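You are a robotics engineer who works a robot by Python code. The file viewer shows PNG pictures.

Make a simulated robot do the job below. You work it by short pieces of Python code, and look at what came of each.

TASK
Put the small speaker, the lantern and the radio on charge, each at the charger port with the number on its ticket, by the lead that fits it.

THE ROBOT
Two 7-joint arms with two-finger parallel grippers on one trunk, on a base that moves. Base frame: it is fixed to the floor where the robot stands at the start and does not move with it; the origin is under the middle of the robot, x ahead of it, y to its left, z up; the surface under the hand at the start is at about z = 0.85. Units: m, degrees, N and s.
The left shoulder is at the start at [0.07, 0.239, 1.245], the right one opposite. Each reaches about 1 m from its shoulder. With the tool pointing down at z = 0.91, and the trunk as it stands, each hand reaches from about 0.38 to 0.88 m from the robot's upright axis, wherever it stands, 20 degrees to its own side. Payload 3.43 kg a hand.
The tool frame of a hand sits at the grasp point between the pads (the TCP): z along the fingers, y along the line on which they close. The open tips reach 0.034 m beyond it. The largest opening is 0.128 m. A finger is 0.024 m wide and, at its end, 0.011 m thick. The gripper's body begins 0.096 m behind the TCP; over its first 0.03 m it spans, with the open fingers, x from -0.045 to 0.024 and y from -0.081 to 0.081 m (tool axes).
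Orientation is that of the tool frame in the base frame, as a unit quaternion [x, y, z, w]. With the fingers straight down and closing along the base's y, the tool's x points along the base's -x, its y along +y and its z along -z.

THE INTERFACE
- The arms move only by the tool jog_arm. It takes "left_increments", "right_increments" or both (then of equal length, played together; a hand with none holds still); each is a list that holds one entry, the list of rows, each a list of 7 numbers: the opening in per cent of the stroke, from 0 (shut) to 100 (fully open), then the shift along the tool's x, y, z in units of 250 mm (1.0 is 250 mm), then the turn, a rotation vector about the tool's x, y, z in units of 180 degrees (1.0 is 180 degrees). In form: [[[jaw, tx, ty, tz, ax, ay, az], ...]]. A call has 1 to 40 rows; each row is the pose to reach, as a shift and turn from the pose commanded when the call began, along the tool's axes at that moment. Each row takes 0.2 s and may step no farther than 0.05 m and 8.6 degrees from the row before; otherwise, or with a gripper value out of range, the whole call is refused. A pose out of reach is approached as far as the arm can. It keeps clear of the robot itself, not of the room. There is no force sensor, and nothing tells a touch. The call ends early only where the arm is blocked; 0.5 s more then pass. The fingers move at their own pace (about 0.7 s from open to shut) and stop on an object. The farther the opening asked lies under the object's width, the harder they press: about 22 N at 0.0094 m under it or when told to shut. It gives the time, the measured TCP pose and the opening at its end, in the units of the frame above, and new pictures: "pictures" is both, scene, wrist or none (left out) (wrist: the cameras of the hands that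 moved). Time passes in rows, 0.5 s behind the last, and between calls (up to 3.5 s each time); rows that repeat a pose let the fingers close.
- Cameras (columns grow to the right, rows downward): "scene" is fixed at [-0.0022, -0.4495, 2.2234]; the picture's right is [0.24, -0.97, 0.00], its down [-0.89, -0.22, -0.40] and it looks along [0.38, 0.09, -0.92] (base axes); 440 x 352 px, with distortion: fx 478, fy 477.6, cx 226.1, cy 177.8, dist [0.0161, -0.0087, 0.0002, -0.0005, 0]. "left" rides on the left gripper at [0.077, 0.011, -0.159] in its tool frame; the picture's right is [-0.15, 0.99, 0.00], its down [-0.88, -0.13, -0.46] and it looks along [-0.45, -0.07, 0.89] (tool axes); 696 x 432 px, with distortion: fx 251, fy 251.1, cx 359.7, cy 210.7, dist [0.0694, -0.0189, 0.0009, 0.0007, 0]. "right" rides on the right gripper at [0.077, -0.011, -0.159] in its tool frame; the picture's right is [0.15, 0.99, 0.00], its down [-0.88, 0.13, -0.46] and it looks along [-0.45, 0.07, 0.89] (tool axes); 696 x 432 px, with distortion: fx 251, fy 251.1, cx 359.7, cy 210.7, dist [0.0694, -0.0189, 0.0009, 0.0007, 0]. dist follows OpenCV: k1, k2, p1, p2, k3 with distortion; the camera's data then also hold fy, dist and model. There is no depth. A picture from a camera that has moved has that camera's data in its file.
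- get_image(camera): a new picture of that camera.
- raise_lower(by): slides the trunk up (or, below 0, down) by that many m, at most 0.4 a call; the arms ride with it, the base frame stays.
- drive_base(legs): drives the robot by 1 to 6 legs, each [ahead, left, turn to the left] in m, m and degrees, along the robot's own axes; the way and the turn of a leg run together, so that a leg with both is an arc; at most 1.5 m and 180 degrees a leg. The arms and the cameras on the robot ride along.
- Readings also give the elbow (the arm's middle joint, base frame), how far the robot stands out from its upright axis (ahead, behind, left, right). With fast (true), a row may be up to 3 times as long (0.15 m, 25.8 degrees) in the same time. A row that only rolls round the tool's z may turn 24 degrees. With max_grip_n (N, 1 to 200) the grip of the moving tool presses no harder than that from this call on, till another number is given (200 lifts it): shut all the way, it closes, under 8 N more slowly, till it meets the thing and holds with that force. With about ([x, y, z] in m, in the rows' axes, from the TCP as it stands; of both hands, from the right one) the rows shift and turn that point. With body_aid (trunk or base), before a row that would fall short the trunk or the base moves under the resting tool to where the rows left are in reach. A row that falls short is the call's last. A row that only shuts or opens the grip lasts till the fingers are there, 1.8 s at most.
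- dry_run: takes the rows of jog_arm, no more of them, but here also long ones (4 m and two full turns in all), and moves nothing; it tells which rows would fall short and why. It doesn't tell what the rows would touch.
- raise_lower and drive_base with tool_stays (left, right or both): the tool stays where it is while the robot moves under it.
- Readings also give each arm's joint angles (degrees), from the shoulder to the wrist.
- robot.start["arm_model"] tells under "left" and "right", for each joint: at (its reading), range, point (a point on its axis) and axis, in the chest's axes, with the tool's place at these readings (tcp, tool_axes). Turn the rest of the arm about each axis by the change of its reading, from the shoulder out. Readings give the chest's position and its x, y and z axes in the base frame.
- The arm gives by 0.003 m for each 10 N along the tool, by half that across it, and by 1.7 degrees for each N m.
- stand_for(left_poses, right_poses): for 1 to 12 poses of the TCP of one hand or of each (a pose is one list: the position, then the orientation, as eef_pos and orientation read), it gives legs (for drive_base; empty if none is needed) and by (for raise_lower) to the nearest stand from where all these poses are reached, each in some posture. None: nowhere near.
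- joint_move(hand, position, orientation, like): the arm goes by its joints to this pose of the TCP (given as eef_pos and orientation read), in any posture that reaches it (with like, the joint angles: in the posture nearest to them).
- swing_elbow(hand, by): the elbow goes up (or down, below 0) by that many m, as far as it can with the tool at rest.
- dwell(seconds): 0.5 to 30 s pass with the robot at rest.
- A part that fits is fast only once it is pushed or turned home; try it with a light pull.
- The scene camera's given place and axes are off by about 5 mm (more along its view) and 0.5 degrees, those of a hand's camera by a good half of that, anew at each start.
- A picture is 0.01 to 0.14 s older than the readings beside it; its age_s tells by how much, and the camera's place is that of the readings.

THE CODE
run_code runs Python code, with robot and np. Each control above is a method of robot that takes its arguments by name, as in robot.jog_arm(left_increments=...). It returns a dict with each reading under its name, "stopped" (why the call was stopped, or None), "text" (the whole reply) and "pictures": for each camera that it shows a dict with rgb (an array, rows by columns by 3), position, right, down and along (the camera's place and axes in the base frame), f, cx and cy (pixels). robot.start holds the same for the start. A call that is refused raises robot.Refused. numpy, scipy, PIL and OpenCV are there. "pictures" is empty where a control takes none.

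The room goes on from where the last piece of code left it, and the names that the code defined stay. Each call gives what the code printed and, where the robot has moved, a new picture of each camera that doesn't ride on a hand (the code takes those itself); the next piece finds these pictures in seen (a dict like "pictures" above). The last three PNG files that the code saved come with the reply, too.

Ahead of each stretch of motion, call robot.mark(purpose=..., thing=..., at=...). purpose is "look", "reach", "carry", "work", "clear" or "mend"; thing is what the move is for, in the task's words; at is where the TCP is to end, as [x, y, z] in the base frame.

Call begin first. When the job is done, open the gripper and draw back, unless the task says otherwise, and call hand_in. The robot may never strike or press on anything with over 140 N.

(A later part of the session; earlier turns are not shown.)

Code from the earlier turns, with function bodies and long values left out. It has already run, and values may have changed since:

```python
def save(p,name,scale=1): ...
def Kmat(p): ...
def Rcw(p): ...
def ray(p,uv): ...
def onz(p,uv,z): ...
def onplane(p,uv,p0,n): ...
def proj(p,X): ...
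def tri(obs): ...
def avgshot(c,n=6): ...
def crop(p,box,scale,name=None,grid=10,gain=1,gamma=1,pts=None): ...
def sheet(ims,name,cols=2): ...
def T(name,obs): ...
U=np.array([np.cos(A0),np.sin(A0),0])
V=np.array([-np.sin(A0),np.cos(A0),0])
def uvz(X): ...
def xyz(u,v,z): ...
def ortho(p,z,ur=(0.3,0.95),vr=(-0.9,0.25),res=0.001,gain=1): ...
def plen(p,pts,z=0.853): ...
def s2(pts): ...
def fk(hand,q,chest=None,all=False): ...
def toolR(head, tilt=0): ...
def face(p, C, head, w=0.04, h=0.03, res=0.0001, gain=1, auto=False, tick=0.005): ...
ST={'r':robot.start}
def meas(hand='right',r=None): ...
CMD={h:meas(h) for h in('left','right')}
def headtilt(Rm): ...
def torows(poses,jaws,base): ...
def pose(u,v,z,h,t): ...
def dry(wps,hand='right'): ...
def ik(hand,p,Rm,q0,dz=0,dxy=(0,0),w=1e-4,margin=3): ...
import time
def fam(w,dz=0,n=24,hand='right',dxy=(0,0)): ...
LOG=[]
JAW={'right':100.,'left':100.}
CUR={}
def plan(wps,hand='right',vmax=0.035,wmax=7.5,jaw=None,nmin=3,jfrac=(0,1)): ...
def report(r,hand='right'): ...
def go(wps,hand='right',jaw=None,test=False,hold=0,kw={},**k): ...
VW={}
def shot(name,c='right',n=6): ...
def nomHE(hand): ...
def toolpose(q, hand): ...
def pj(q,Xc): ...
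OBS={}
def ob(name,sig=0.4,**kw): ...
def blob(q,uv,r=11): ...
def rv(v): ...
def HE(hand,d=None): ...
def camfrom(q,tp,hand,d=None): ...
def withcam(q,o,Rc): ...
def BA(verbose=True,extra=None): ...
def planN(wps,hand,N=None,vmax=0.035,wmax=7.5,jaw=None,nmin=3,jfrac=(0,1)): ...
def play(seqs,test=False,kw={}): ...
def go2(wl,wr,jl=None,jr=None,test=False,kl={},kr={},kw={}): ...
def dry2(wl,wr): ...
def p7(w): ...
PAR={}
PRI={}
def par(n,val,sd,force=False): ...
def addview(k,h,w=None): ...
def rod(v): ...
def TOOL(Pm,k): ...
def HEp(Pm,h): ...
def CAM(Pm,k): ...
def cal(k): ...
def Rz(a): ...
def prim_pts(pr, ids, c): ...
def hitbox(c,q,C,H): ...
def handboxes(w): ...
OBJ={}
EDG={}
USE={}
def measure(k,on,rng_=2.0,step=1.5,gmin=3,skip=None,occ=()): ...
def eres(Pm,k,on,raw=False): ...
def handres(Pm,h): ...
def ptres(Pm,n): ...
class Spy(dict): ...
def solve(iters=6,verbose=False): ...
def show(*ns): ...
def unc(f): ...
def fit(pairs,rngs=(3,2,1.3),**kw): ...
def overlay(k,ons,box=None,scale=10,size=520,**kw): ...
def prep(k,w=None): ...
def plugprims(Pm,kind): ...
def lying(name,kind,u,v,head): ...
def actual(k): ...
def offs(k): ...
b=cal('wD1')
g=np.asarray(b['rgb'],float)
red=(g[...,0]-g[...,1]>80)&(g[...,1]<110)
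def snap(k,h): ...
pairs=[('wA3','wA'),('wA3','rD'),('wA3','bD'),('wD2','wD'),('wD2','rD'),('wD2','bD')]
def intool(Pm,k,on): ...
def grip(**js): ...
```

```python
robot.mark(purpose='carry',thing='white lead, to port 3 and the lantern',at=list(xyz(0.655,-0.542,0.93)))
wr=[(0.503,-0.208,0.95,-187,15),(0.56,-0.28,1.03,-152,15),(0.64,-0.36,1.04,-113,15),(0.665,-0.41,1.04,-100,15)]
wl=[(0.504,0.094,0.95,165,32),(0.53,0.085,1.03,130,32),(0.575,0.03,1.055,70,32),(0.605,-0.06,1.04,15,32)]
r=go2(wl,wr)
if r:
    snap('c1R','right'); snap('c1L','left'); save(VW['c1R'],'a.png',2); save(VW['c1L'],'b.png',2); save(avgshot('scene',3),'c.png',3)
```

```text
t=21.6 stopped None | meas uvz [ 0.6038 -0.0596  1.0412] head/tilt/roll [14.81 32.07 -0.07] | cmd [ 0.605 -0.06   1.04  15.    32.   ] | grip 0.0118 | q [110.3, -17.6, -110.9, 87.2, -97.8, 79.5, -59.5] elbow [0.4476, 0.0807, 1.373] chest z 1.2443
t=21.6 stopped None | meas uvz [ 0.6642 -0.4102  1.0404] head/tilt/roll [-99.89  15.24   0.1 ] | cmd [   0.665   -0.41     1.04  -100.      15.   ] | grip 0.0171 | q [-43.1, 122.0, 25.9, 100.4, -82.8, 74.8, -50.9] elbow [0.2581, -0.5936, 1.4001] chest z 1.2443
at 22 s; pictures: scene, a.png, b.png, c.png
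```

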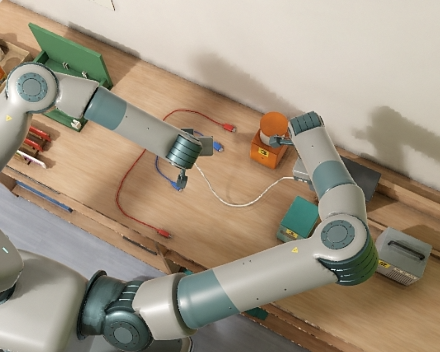

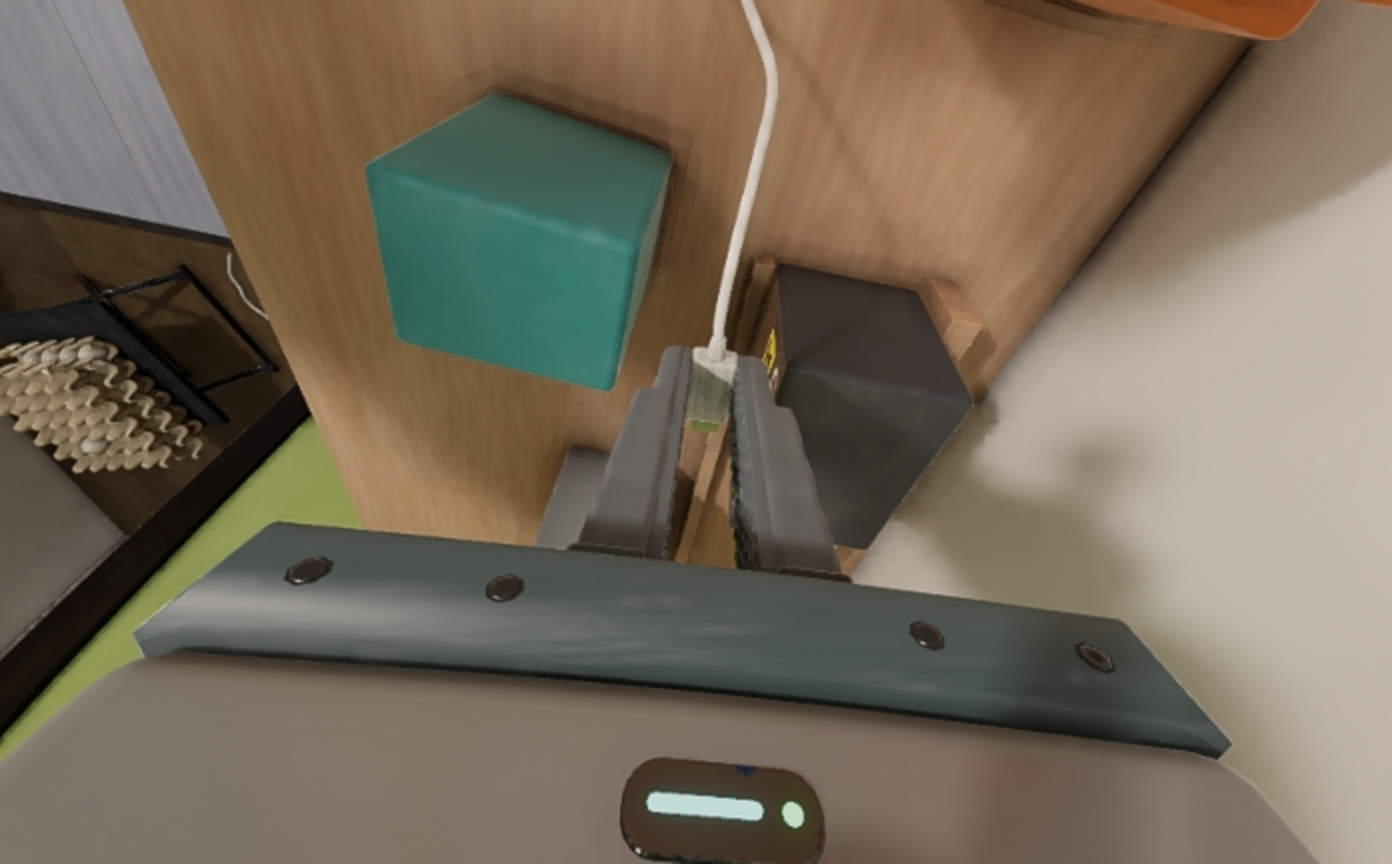

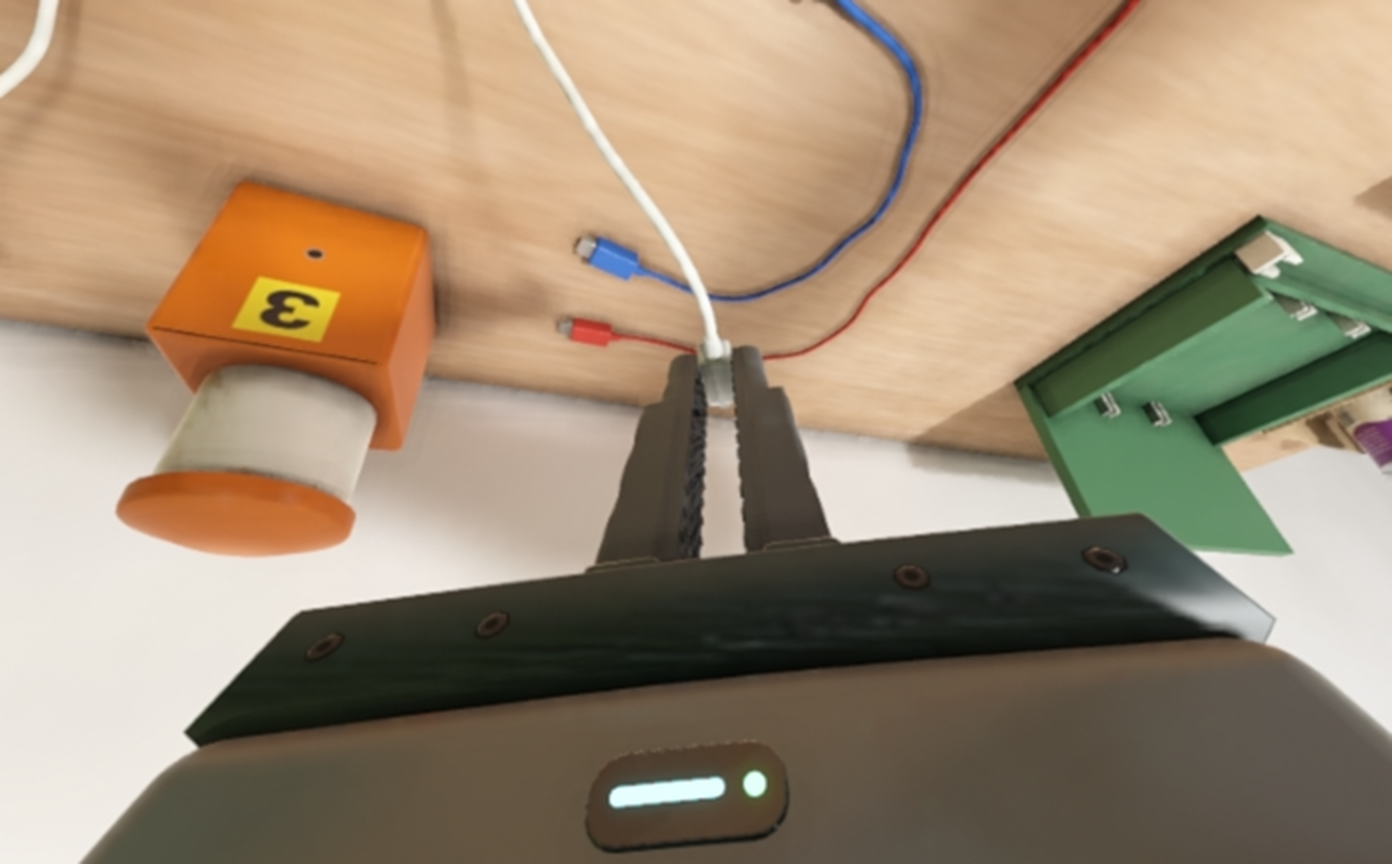

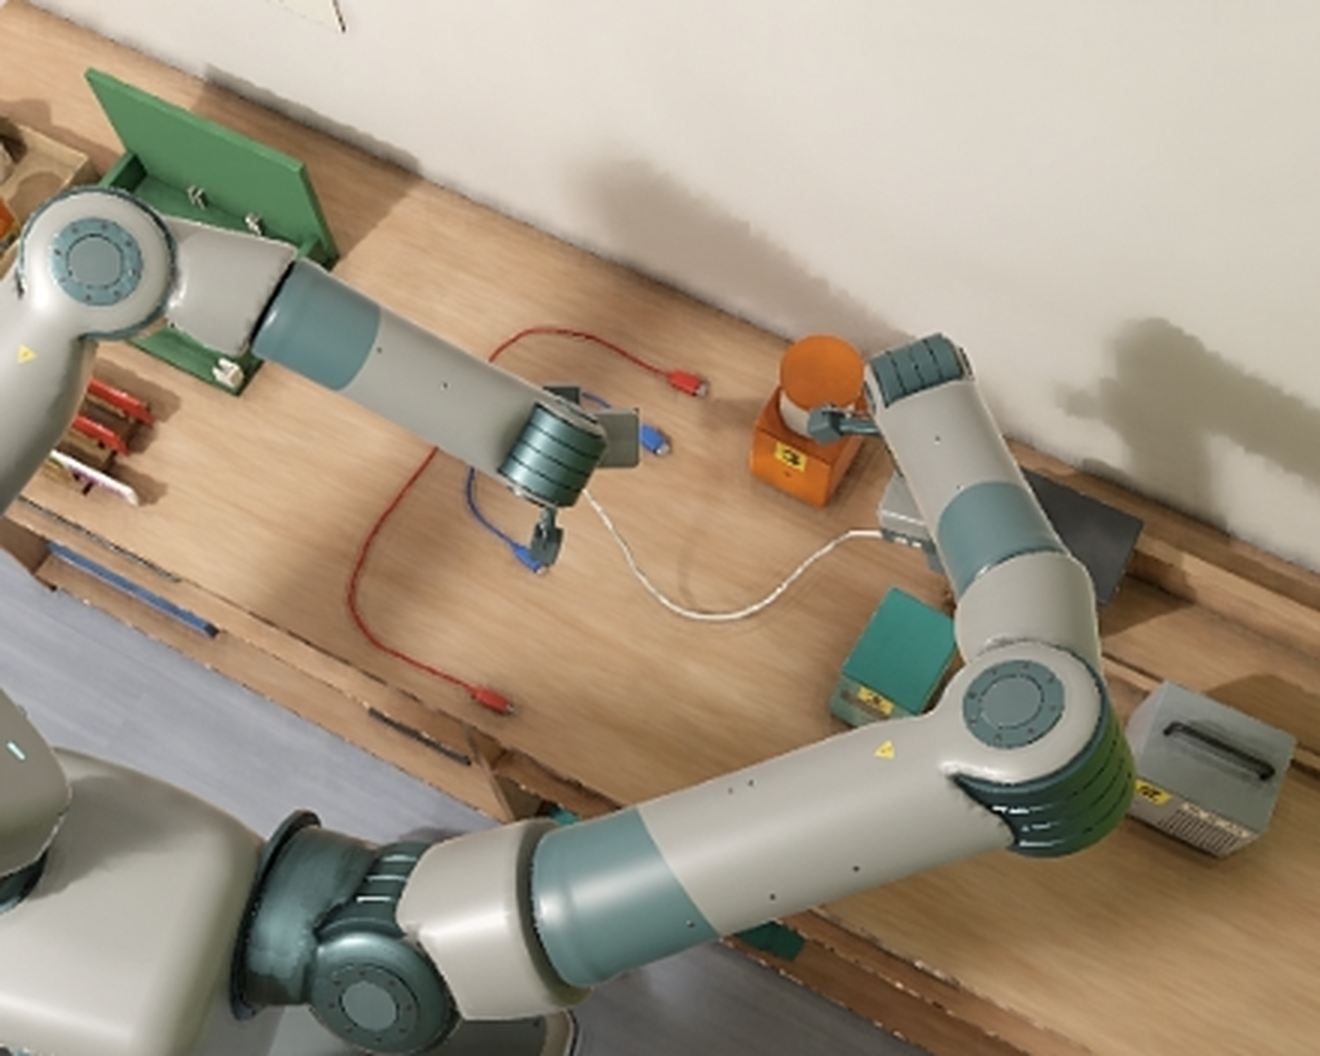

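```python
b0=np.array(ST['r']['robot x, y, heading']); pre={h:meas(h) for h in('left','right')}
d=-0.13*V-0.002*U
r=robot.drive_base(legs=[[float(d[0]),float(d[1]),0.0]]); ST['r']=r; LOG.append(r); print(r['text'])
b1=np.array(r['robot x, y, heading']); print(b0,b1)
def rebase(b0,b1):
    Rr=Rz(np.radians(b1[2]-b0[2]))
    for h in('left','right'):
        p,Rm=CMD[h]; p=Rr@(p-np.r_[b0[:2],0])+np.r_[b1[:2],0]; CUR[h]=np.r_[uvz(p),CUR[h][3]+b1[2]-b0[2],CUR[h][4]]; CMD[h]=pose(*CUR[h]); report(ST['r'],h)
rebase(b0,b1)
snap('c2R','right'); snap('c2L','left'); save(VW['c2R'],'a.png',2); save(VW['c2L'],'b.png',2); save(avgshot('scene',3),'c.png',3)
```

```text
clock: 23.8
left_eef_pos: [0.5392, -0.3255, 1.0416]
left_orientation: [-0.125, 0.953, 0.036, 0.274]
left_grip_width: 0.0118
left_joint angles: [110.3, -17.6, -110.9, 87.2, -97.8, 79.5, -59.5]
left_elbow: [0.4146, -0.0436, 1.3723]
right_eef_pos: [0.5143, -0.6794, 1.0409]
right_orientation: [0.759, 0.638, -0.101, 0.084]
right_grip_width: 0.0171
right_joint angles: [-43.2, 122.1, 25.9, 100.3, -82.6, 74.8, -51.0]
right_elbow: [0.2256, -0.7172, 1.4008]
trunk travel left (down, up): [-0.725, 0.215]
robot x, y, heading: [-0.0354, -0.1246, 0.4]
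stands out: [0.621, 0.299, 0.312, 0.683]
chest position: [-0.0287, -0.127, 1.2437]
chest axes: [[1.0, 0.0016, -0.0039], [-0.0016, 1.0, 0.0023], [0.0039, -0.0023, 1.0]]
[ 0.0007 -0.002  -0.1   ] [-0.0354 -0.1246  0.4   ]
t=23.8 stopped None | meas uvz [ 0.6019 -0.1854  1.0416] head/tilt/roll [14.95 32.08  0.01] | cmd [ 0.6001 -0.1824  1.04   15.5    32.    ] | grip 0.0118 | q [110.3, -17.6, -110.9, 87.2, -97.8, 79.5, -59.5] elbow [0.4146, -0.0436, 1.3723] chest z 1.2437
t=23.8 stopped None | meas uvz [ 0.6634 -0.5348  1.0409] head/tilt/roll [-99.91  15.09  -0.08] | cmd [  0.6632  -0.5319   1.04   -99.5     15.    ] | grip 0.0171 | q [-43.2, 122.1, 25.9, 100.3, -82.6, 74.8, -51.0] elbow [0.2256, -0.7172, 1.4008] chest z 1.2437
at 24 s; pictures: scene, a.png, b.png, c.png
```

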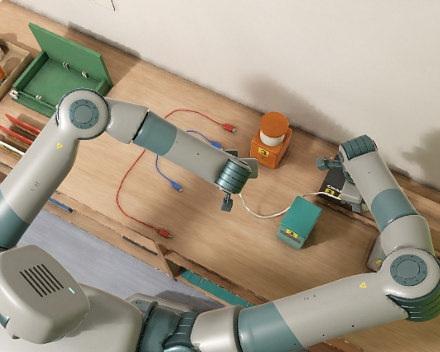

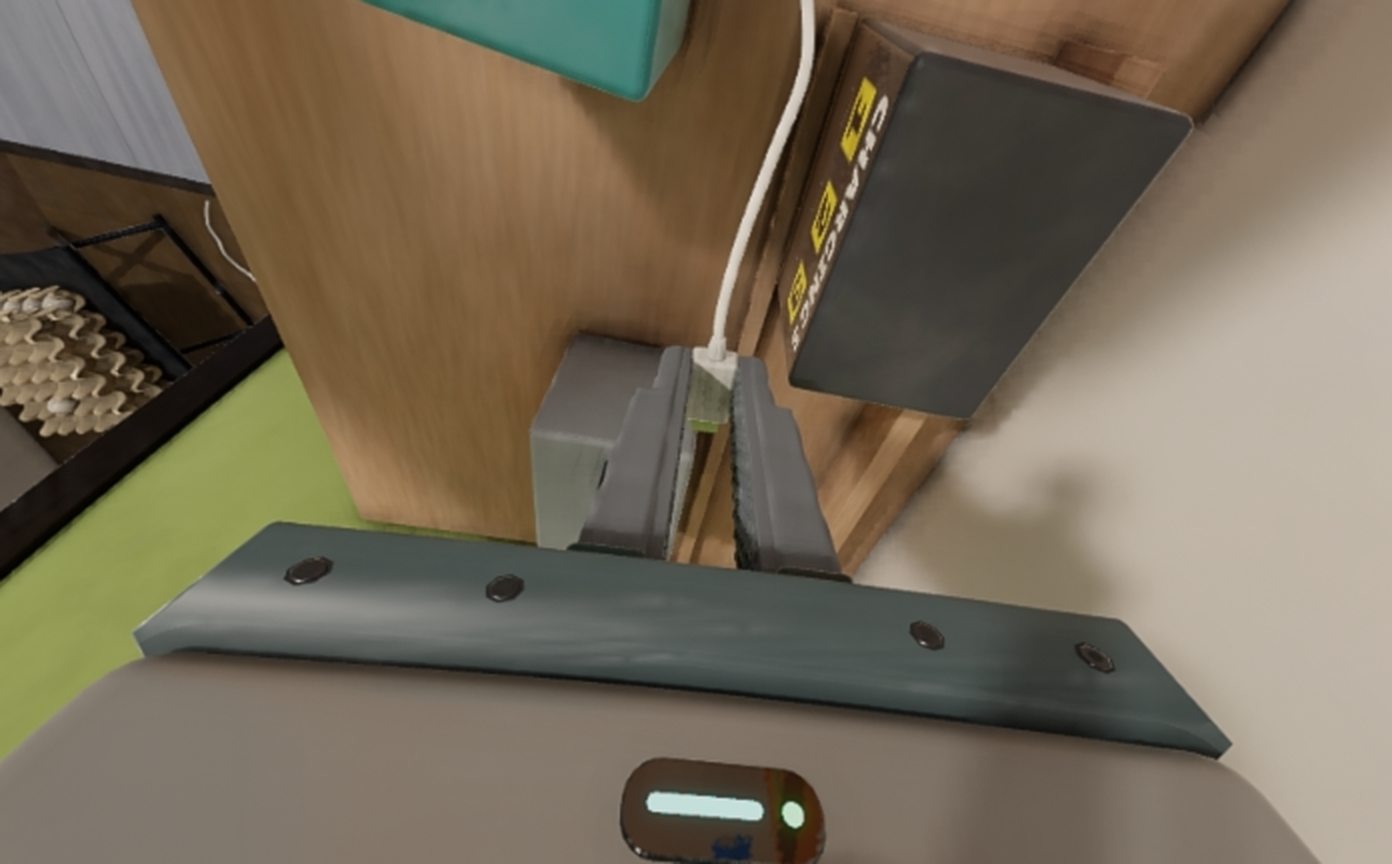

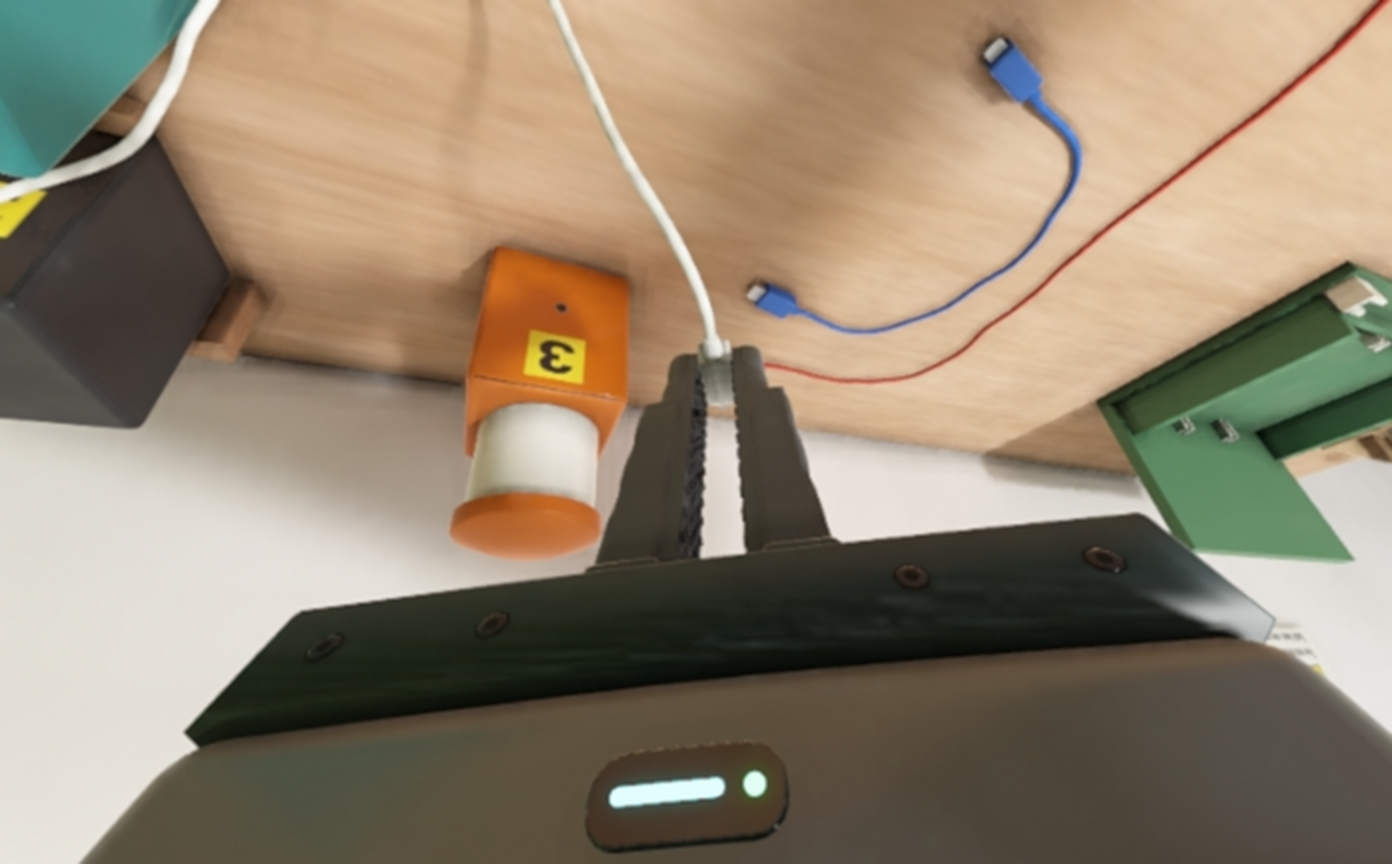

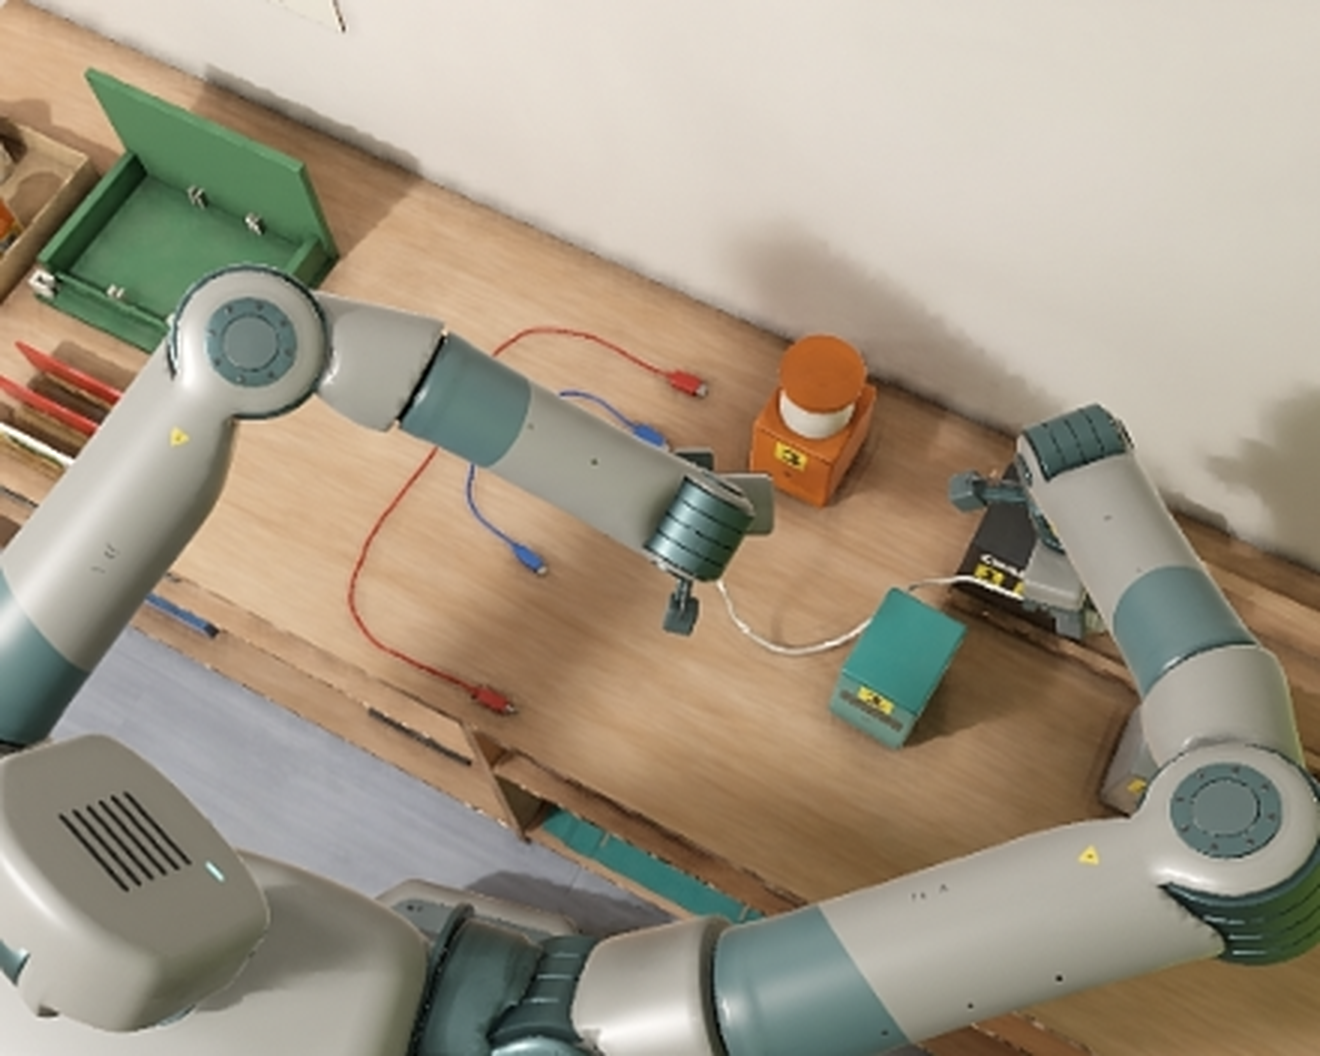

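```python
CUR['left']=np.array([0.605-0.0013,-0.06-0.1252,1.04,15.05,32]); CUR['right']=np.array([0.665-0.0013,-0.41-0.1252,1.04,-99.95,15])
for h in CUR: CMD[h]=pose(*CUR[h])
VW['c2R']['cmd']=CMD['right']; VW['c2L']['cmd']=CMD['left']
lanC=xyz(0.7245,-0.2345,0.9015)
sheet([face(cal(k),lanC,-16,0.11,0.13,0.0002,tick=0.01) for k in('c1L','c2L','R0')]+[face(cal('c1L'),xyz(0.7245,-0.2345,0.894),-16,0.025,0.025,0.00005),face(cal('c2L'),xyz(0.7245,-0.2345,0.894),-16,0.025,0.025,0.00005),face(cal('c2R'),xyz(0.708,-0.502,0.905),-14,0.16,0.13,0.0003,gain=2,tick=0.01)],'a.png',3)
print(uvz(tri([(cal('c1L'),(157.2,126.7)),(cal('c2L'),(280.3,153.3)),(cal('R0'),(358.1,251.3))])[0]))
```

```text
[ 0.7228 -0.2337  0.8925]
at 24 s; pictures: a.png
```

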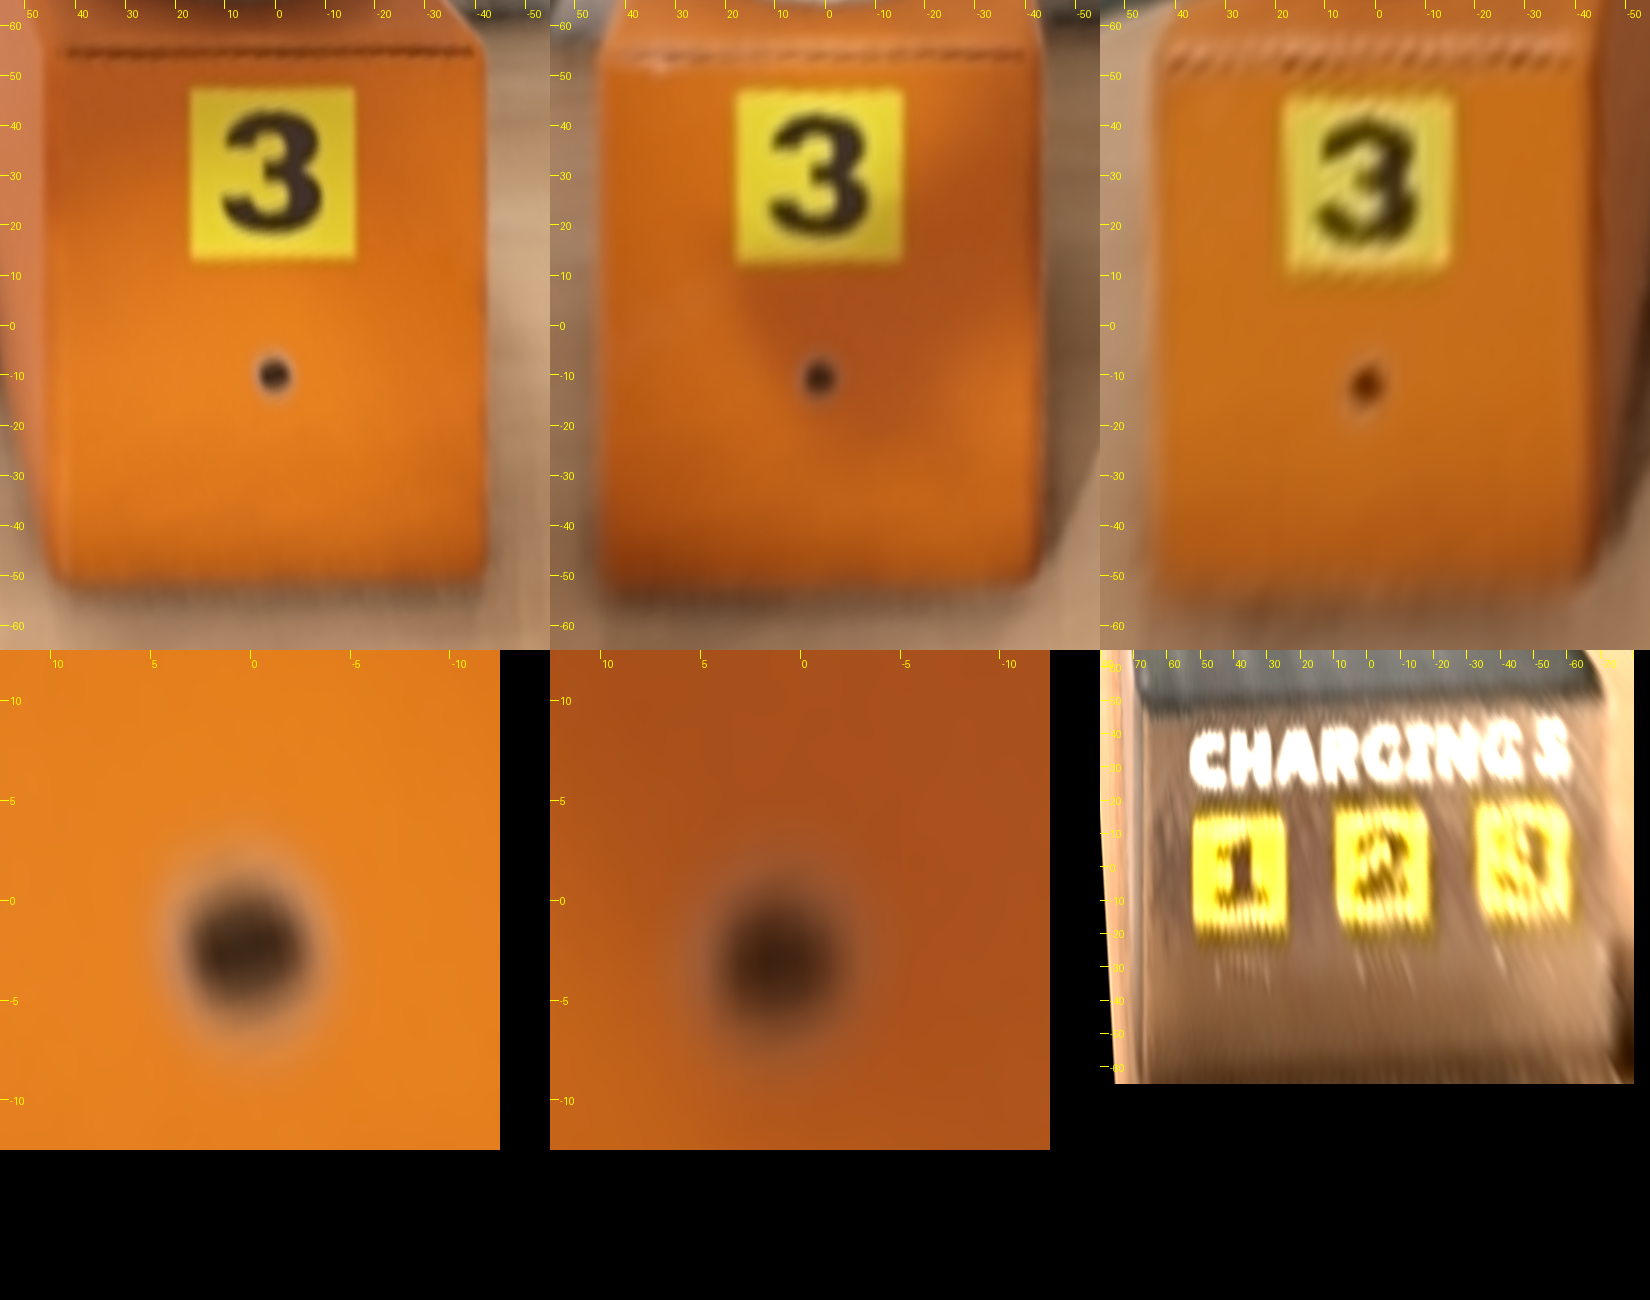

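```python
par('bevD',0.003,0.001); par('decal',0.0004,0.0003)
EPOCH={}   # (view,device) -> name of the pose parameter, for a device that has shifted
def devframe(Pm,k,name):
    u,v,a=Pm[EPOCH.get((k,name),'p_'+name)]; return xyz(u,v,Pm['ztab'][0]),Rz(a)
def device(name,u,v,head,dims,lab,sock,kind):
    par('p_'+name,[u,v,np.radians(head)],[.01,.01,.1],True); par('d_'+name,dims,.005,True); par('l_'+name,lab,.004,True); par('s_'+name,sock,[.003,.004,.001,.001],True)
    def f(Pm,k):
        D,W,H=Pm['d_'+name]; ly,lz,lw,lh=Pm['l_'+name]; sy,sz,sw,sh=Pm['s_'+name]; e=-Pm['decal'][0]
        pr={'body':('box',[D/2,0,H/2],[D/2,W/2,H/2],Pm['bevD'][0])}
        if kind=='chg':
            pt=Pm['pitch'][0]
            for i in(1,2,3):
                pr['lab%d'%i]=('rect',np.array([e,ly+(2-i)*pt,lz]),lw/2,lh/2); pr['sock%d'%i]=('rect',np.array([e,ly+sy+(2-i)*pt,sz]),sw/2,sh/2)
        else:
            pr['lab']=('rect',np.array([e,ly,lz]),lw/2,lh/2)
            pr['sock']=('circ',np.array([e,ly+sy,sz]),sw/2) if kind=='round' else ('rect',np.array([e,ly+sy,sz]),sw/2,sh/2)
        if name=='lan': pr['_glass']=('box',[D/2,0,H+.035],[.034,.034,.04],0)
        if name=='chg': pr['_batten']=('box',[-.011,-.2,.006],[.008,.3,.008],0); pr['_batten2']=('box',[D+.012,-.2,.02],[.01,.3,.02],0)
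        return (*devframe(Pm,k,name),pr)
    OBJ[name]=f
par('pitch',0.040,0.002)
device('lan',0.7232,-0.2337,-16,[.085,.087,.106],[0,.084,.033,.034],[0,.044,.006,.006],'round')
device('chg',0.7055,-0.502,-14,[.096,.138,.113],[0,.073,.027,.034],[0,.044,.012,.0045],'chg')
device('spk',0.5255,-0.4165,-18.5,[.10,.078,.129],[0,.105,.033,.034],[0,.045,.009,.003],'flat')
device('rad',0.5705,-0.715,-14,[.095,.14,.108],[.045,.085,.033,.034],[0,.045,.004,.004],'round')
for n in list(OBS): 
    if n.startswith(('spk','lan','chg','rad_T')): OBS.pop(n)
sheet([overlay(k,[o],size=520) for k,o in [('c1L','lan'),('c2L','lan'),('R0','lan'),('c1R','chg'),('c2R','chg'),('R0','chg'),('c1R','spk'),('R0','spk'),('R0','rad')]],'a.png',3)
```

```text
at 24 s; pictures: a.png
```

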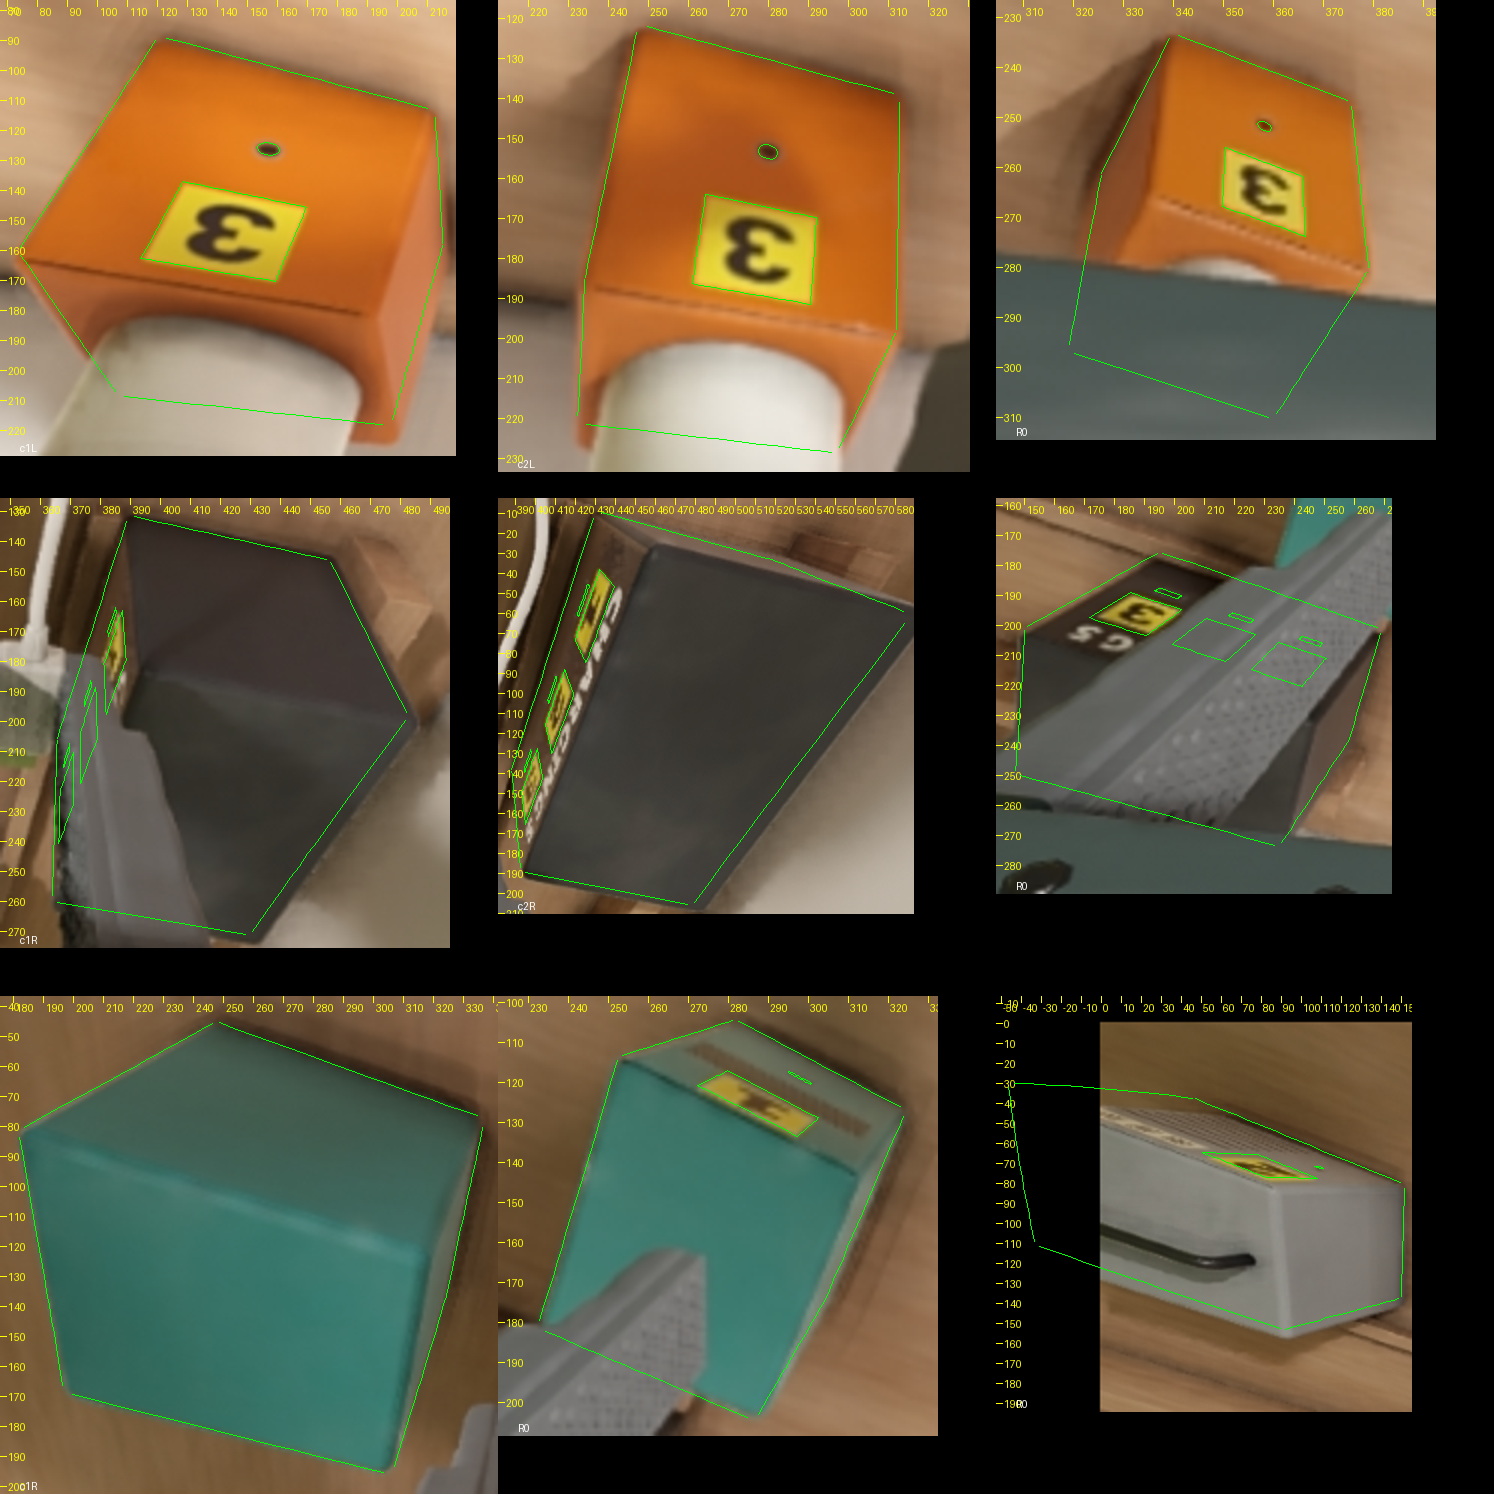

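```python
for n,i,v in(('d_lan',0,.1),('d_chg',0,.1),('d_rad',0,.1)): PAR[n][i]=v; PRI[n][0][i]=v
PAR['p_chg'][0]+=0.001; PAR['p_rad'][0]+=0.002
lying('bA','A',0.703,-0.0937,243); lying('rA','A',0.787,-0.096,253)
socks=('sock1','sock2','sock3')
devp=[('c1L','lan'),('c2L','lan'),('R0','lan'),('L0','lan'),('c1R','chg'),('c2R','chg'),('R0','chg'),('L0','chg'),('c1R','spk'),('R0','spk'),('L0','spk'),('wA1','spk'),('wA2','spk'),('c2R','spk'),('R0','rad'),('c2R','rad'),('S0','rad'),('S0','chg')]
for a in devp:
    if a[1]=='chg': USE[a]=(socks+(('lab1','lab2','lab3') if a[0] in('c1R','L0','S0') else ()),('spk',))
    if a[1] in('spk','rad'): USE[a]=(('sock',),())
    if a[1]=='lan' and a[0] in('R0','L0'): USE[a]=(('sock',),())
pl=[('c1L','bA'),('c2L','bA'),('R0','bA'),('L0','bA'),('c1L','rA'),('R0','rA'),('c2L','bD')]
t=time.time(); fit(devp+pl,(4,3,2,1.5)); print(time.time()-t)
show('he_right','he_left','he_scene','ztab','bevD','decal','pitch',*[a+'_'+n for n in('lan','chg','spk','rad') for a in 'pdls'],'p_bA','p_rA','dA')
for k in('c1R','c2R','c1L','c2L'): print(k,actual(k),offs(k),np.round(PAR['dp_'+k]*1e3,1))
sheet([overlay(k,[o],size=400) for k,o in [('c1L','lan'),('c2L','lan'),('L0','lan'),('c1R','chg'),('c2R','chg'),('R0','chg'),('c1R','spk'),('R0','spk'),('R0','rad'),('c1L','bA'),('c1L','rA'),('S0','chg')]],'a.png',4)
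```

```text
cost 1190.1 n 3475 iters 2
{('c1L', 'lan'): (200, 0.08), ('c2L', 'lan'): (182, 0.13), ('R0', 'lan'): (85, 0.14), ('L0', 'lan'): (126, 0.16), ('c1R', 'chg'): (69, 0.07), ('c2R', 'chg'): (294, 0.16), ('R0', 'chg'): (76, 0.13), ('L0', 'chg'): (64, 0.22), ('c1R', 'spk'): (144, 0.17), ('R0', 'spk'): (159, 0.12), ('L0', 'spk'): (96, 0.18), ('wA1', 'spk'): (61, 0.32), ('wA2', 'spk'): (35, 0.08), ('c2R', 'spk'): (44, 0.12), ('R0', 'rad'): (158, 0.13), ('c2R', 'rad'): (91, 0.18), ('S0', 'rad'): (116, 0.12), ('S0', 'chg'): (79, 0.14), ('c1L', 'bA'): (45, 0.15), ('c2L', 'bA'): (34, 0.19), ('R0', 'bA'): (24, 0.09), ('L0', 'bA'): (21, 0.25), ('c1L', 'rA'): (38, 0.1), ('c2L', 'bD'): (50, 0.23)}
20.13335609436035
he_right [ 1.15  2.43  2.76 -0.94 -5.32 -4.45] sd [0.18 0.14 0.36 0.54 0.58 0.75]
he_left [-0.58 -0.06  1.6  -4.26 -0.12 -0.59] sd [0.19 0.18 0.35 0.69 0.7  0.73]
he_scene [ 4.38  3.26  0.93 -2.14  3.52  5.17] sd [3.63 3.91 2.2  2.57 2.66 1.49]
ztab [849.1] sd [0.43]
bevD [4.87] sd [0.24]
decal [0.34] sd [0.12]
pitch [40.75] sd [0.11]
p_lan [ 723.05 -234.86 -267.15] sd [0.28 0.25 1.58]
d_lan [100.06  89.51 108.81] sd [0.38 0.14 0.24]
l_lan [ 0.32 84.6  33.02 33.7 ] sd [0.08 0.17 0.08 0.1 ]
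s_lan [-0.22 44.41  5.42  6.  ] sd [0.13 0.22 0.18 1.  ]
p_chg [ 704.95 -500.64 -232.13] sd [0.35 0.37 1.15]
d_chg [ 99.68 139.51 119.6 ] sd [0.21 0.2  0.24]
l_chg [ 0.07 76.51 25.9  39.42] sd [0.14 0.4  0.13 0.27]
s_chg [ 0.  44.  12.   4.5] sd [3. 4. 1. 1.]
p_spk [ 525.34 -416.66 -311.83] sd [0.27 0.3  1.22]
d_spk [ 99.95  79.71 130.26] sd [0.14 0.15 0.22]
l_spk [  0.05 107.96  32.32  35.96] sd [0.2  0.61 0.32 0.58]
s_spk [ 0. 45.  9.  3.] sd [3. 4. 1. 1.]
p_rad [ 572.47 -714.37 -222.65] sd [0.44 0.65 1.72]
d_rad [100.44 138.9  109.19] sd [0.18 0.71 0.31]
l_rad [44.52 85.33 32.37 23.98] sd [0.53 0.49 0.41 0.44]
s_rad [ 0. 45.  4.  4.] sd [3. 4. 1. 1.]
p_bA [ 705.17  -94.33 4265.58] sd [0.29 0.28 7.71]
p_rA [ 786.85  -97.1  4507.58] sd [ 0.45  0.36 16.96]
dA [30.53 18.07 11.82  8.14 12.23  2.96] sd [0.15 0.06 0.21 0.15 0.15 0.28]
c1R [  0.6646  -0.4087   1.0409 -99.9566  15.2457   0.0893] [-0.0004  0.0013  0.0009  0.0434  0.2457] [ 0.7  0.4  0.8  0.5  0.7 -0.6]
c2R [  0.6628  -0.5348   1.0402 -99.7363  15.1227   0.0734] [-0.0009  0.0004  0.0002  0.2137  0.1227] [ 0.2  0.4  0.1 -0.1 -1.1  2.1]
c1L [ 0.6036 -0.0588  1.0409 14.7953 32.083  -0.0844] [-0.0014  0.0012  0.0009 -0.2047  0.083 ] [-0.2 -0.2  0.2  0.2  0.3 -0.4]
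c2L [ 0.6013 -0.1852  1.0414 14.9705 32.1058 -0.111 ] [-0.0024  0.      0.0014 -0.0795  0.1058] [-0.3 -0.4  0.2 -1.3 -1.2 -0. ]
at 24 s; pictures: a.png
```

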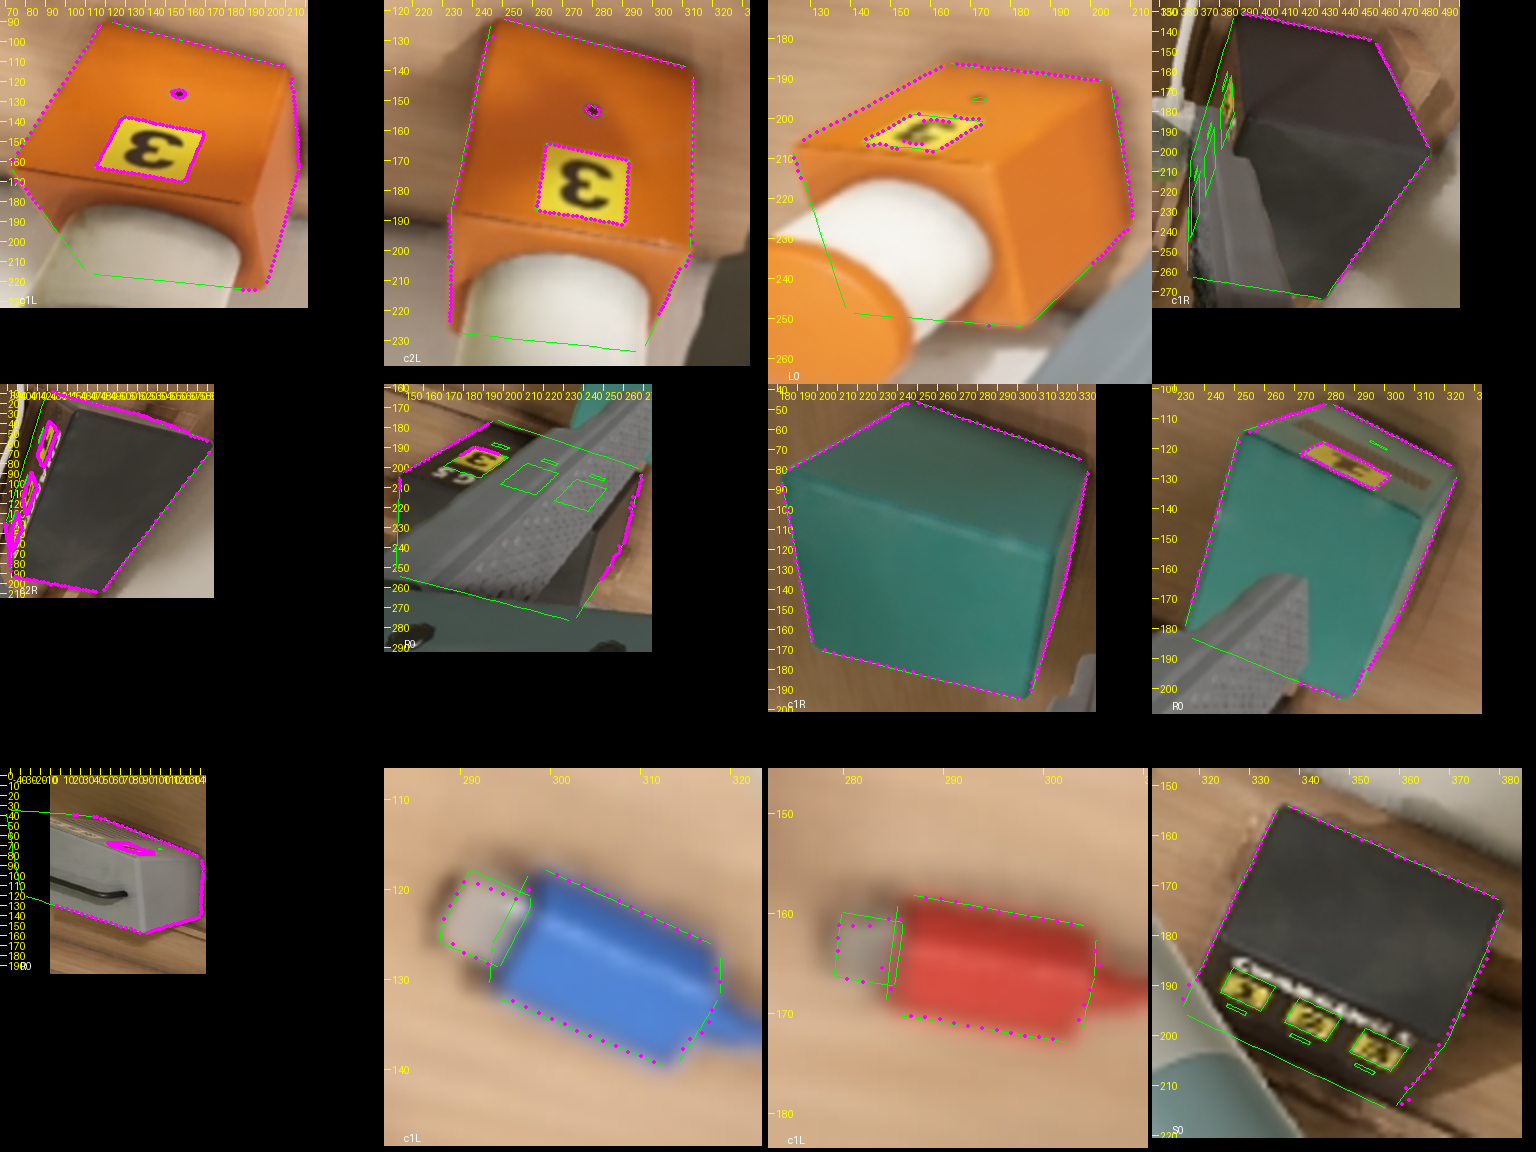

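```python
for a,sk in {('c2R','chg'):socks+('lab1','lab2','lab3'),('R0','rad'):('sock','lab'),('S0','rad'):('sock','lab'),('c2R','rad'):('sock','lab'),('R0','spk'):('sock','lab'),('L0','spk'):('sock','lab'),('L0','lan'):('sock','lab')}.items():
    measure(*a,rng_=1.5,skip=sk,occ=USE[a][1])
for n,v in(('lan',[.1,.09,.11]),('chg',[.1,.14,.12]),('spk',[.1,.08,.13]),('rad',[.1,.14,.11])): PRI['d_'+n]=(np.array(v),np.full(3,.0003))
for n,v in(('l_chg',[0,.075,.027,.034]),('l_spk',[0,.108,.033,.034]),('l_rad',[.045,.085,.033,.034])): PAR[n][:]=v; PRI[n][0][:]=v
PAR['pitch'][0]=0.04
solve(6,True); show('ztab','p_lan','p_chg','s_lan','he_right','he_left')
wr=[(0.656,-0.538,0.985,-96,15),(0.645,-0.541,0.945,-70,15),(0.642,-0.5415,0.928,-30,15),(0.6455,-0.5415,0.9262,-13.3,14.7)]
wl=[(0.622,-0.205,0.975,3,32),(0.645,-0.23,0.93,-13,32),(0.657,-0.234,0.9245,-15.3,32)]
r=go2(wl,wr)
if r:
    snap('i1R','right'); snap('i1L','left'); save(VW['i1R'],'a.png',2); save(VW['i1L'],'b.png',2); save(avgshot('scene',3),'c.png',3)
```

```text
cost 1032.6 n 3125 iters 6
ztab [848.93] sd [0.41]
p_lan [ 723.07 -234.88 -266.84] sd [0.28 0.25 1.6 ]
p_chg [ 704.86 -500.93 -230.02] sd [0.35 0.34 1.39]
s_lan [-0.22 44.49  5.43  6.  ] sd [0.13 0.23 0.18 1.  ]
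he_right [ 1.2   2.41  2.71 -1.   -5.4  -4.41] sd [0.18 0.14 0.36 0.54 0.57 0.76]
he_left [-0.51 -0.03  1.55 -4.08 -0.39 -0.61] sd [0.19 0.18 0.35 0.69 0.7  0.73]
t=27.3 stopped None | meas uvz [ 0.6545 -0.235   0.9263] head/tilt/roll [-15.31  31.98  -0.04] | cmd [  0.657   -0.234    0.9245 -15.3     32.    ] | grip 0.0118 | q [94.3, -17.4, -114.5, 78.4, -115.8, 62.9, -86.6] elbow [0.4384, -0.0389, 1.2643] chest z 1.246
t=27.3 stopped None | meas uvz [ 0.6444 -0.5417  0.9269] head/tilt/roll [-13.09  14.81  -0.04] | cmd [  0.6455  -0.5415   0.9262 -13.3     14.7   ] | grip 0.0171 | q [-43.9, 107.3, 17.8, 108.8, -98.9, 49.5, -132.5] elbow [0.1551, -0.7716, 1.3263] chest z 1.246
at 27 s; pictures: scene, a.png, b.png, c.png
```

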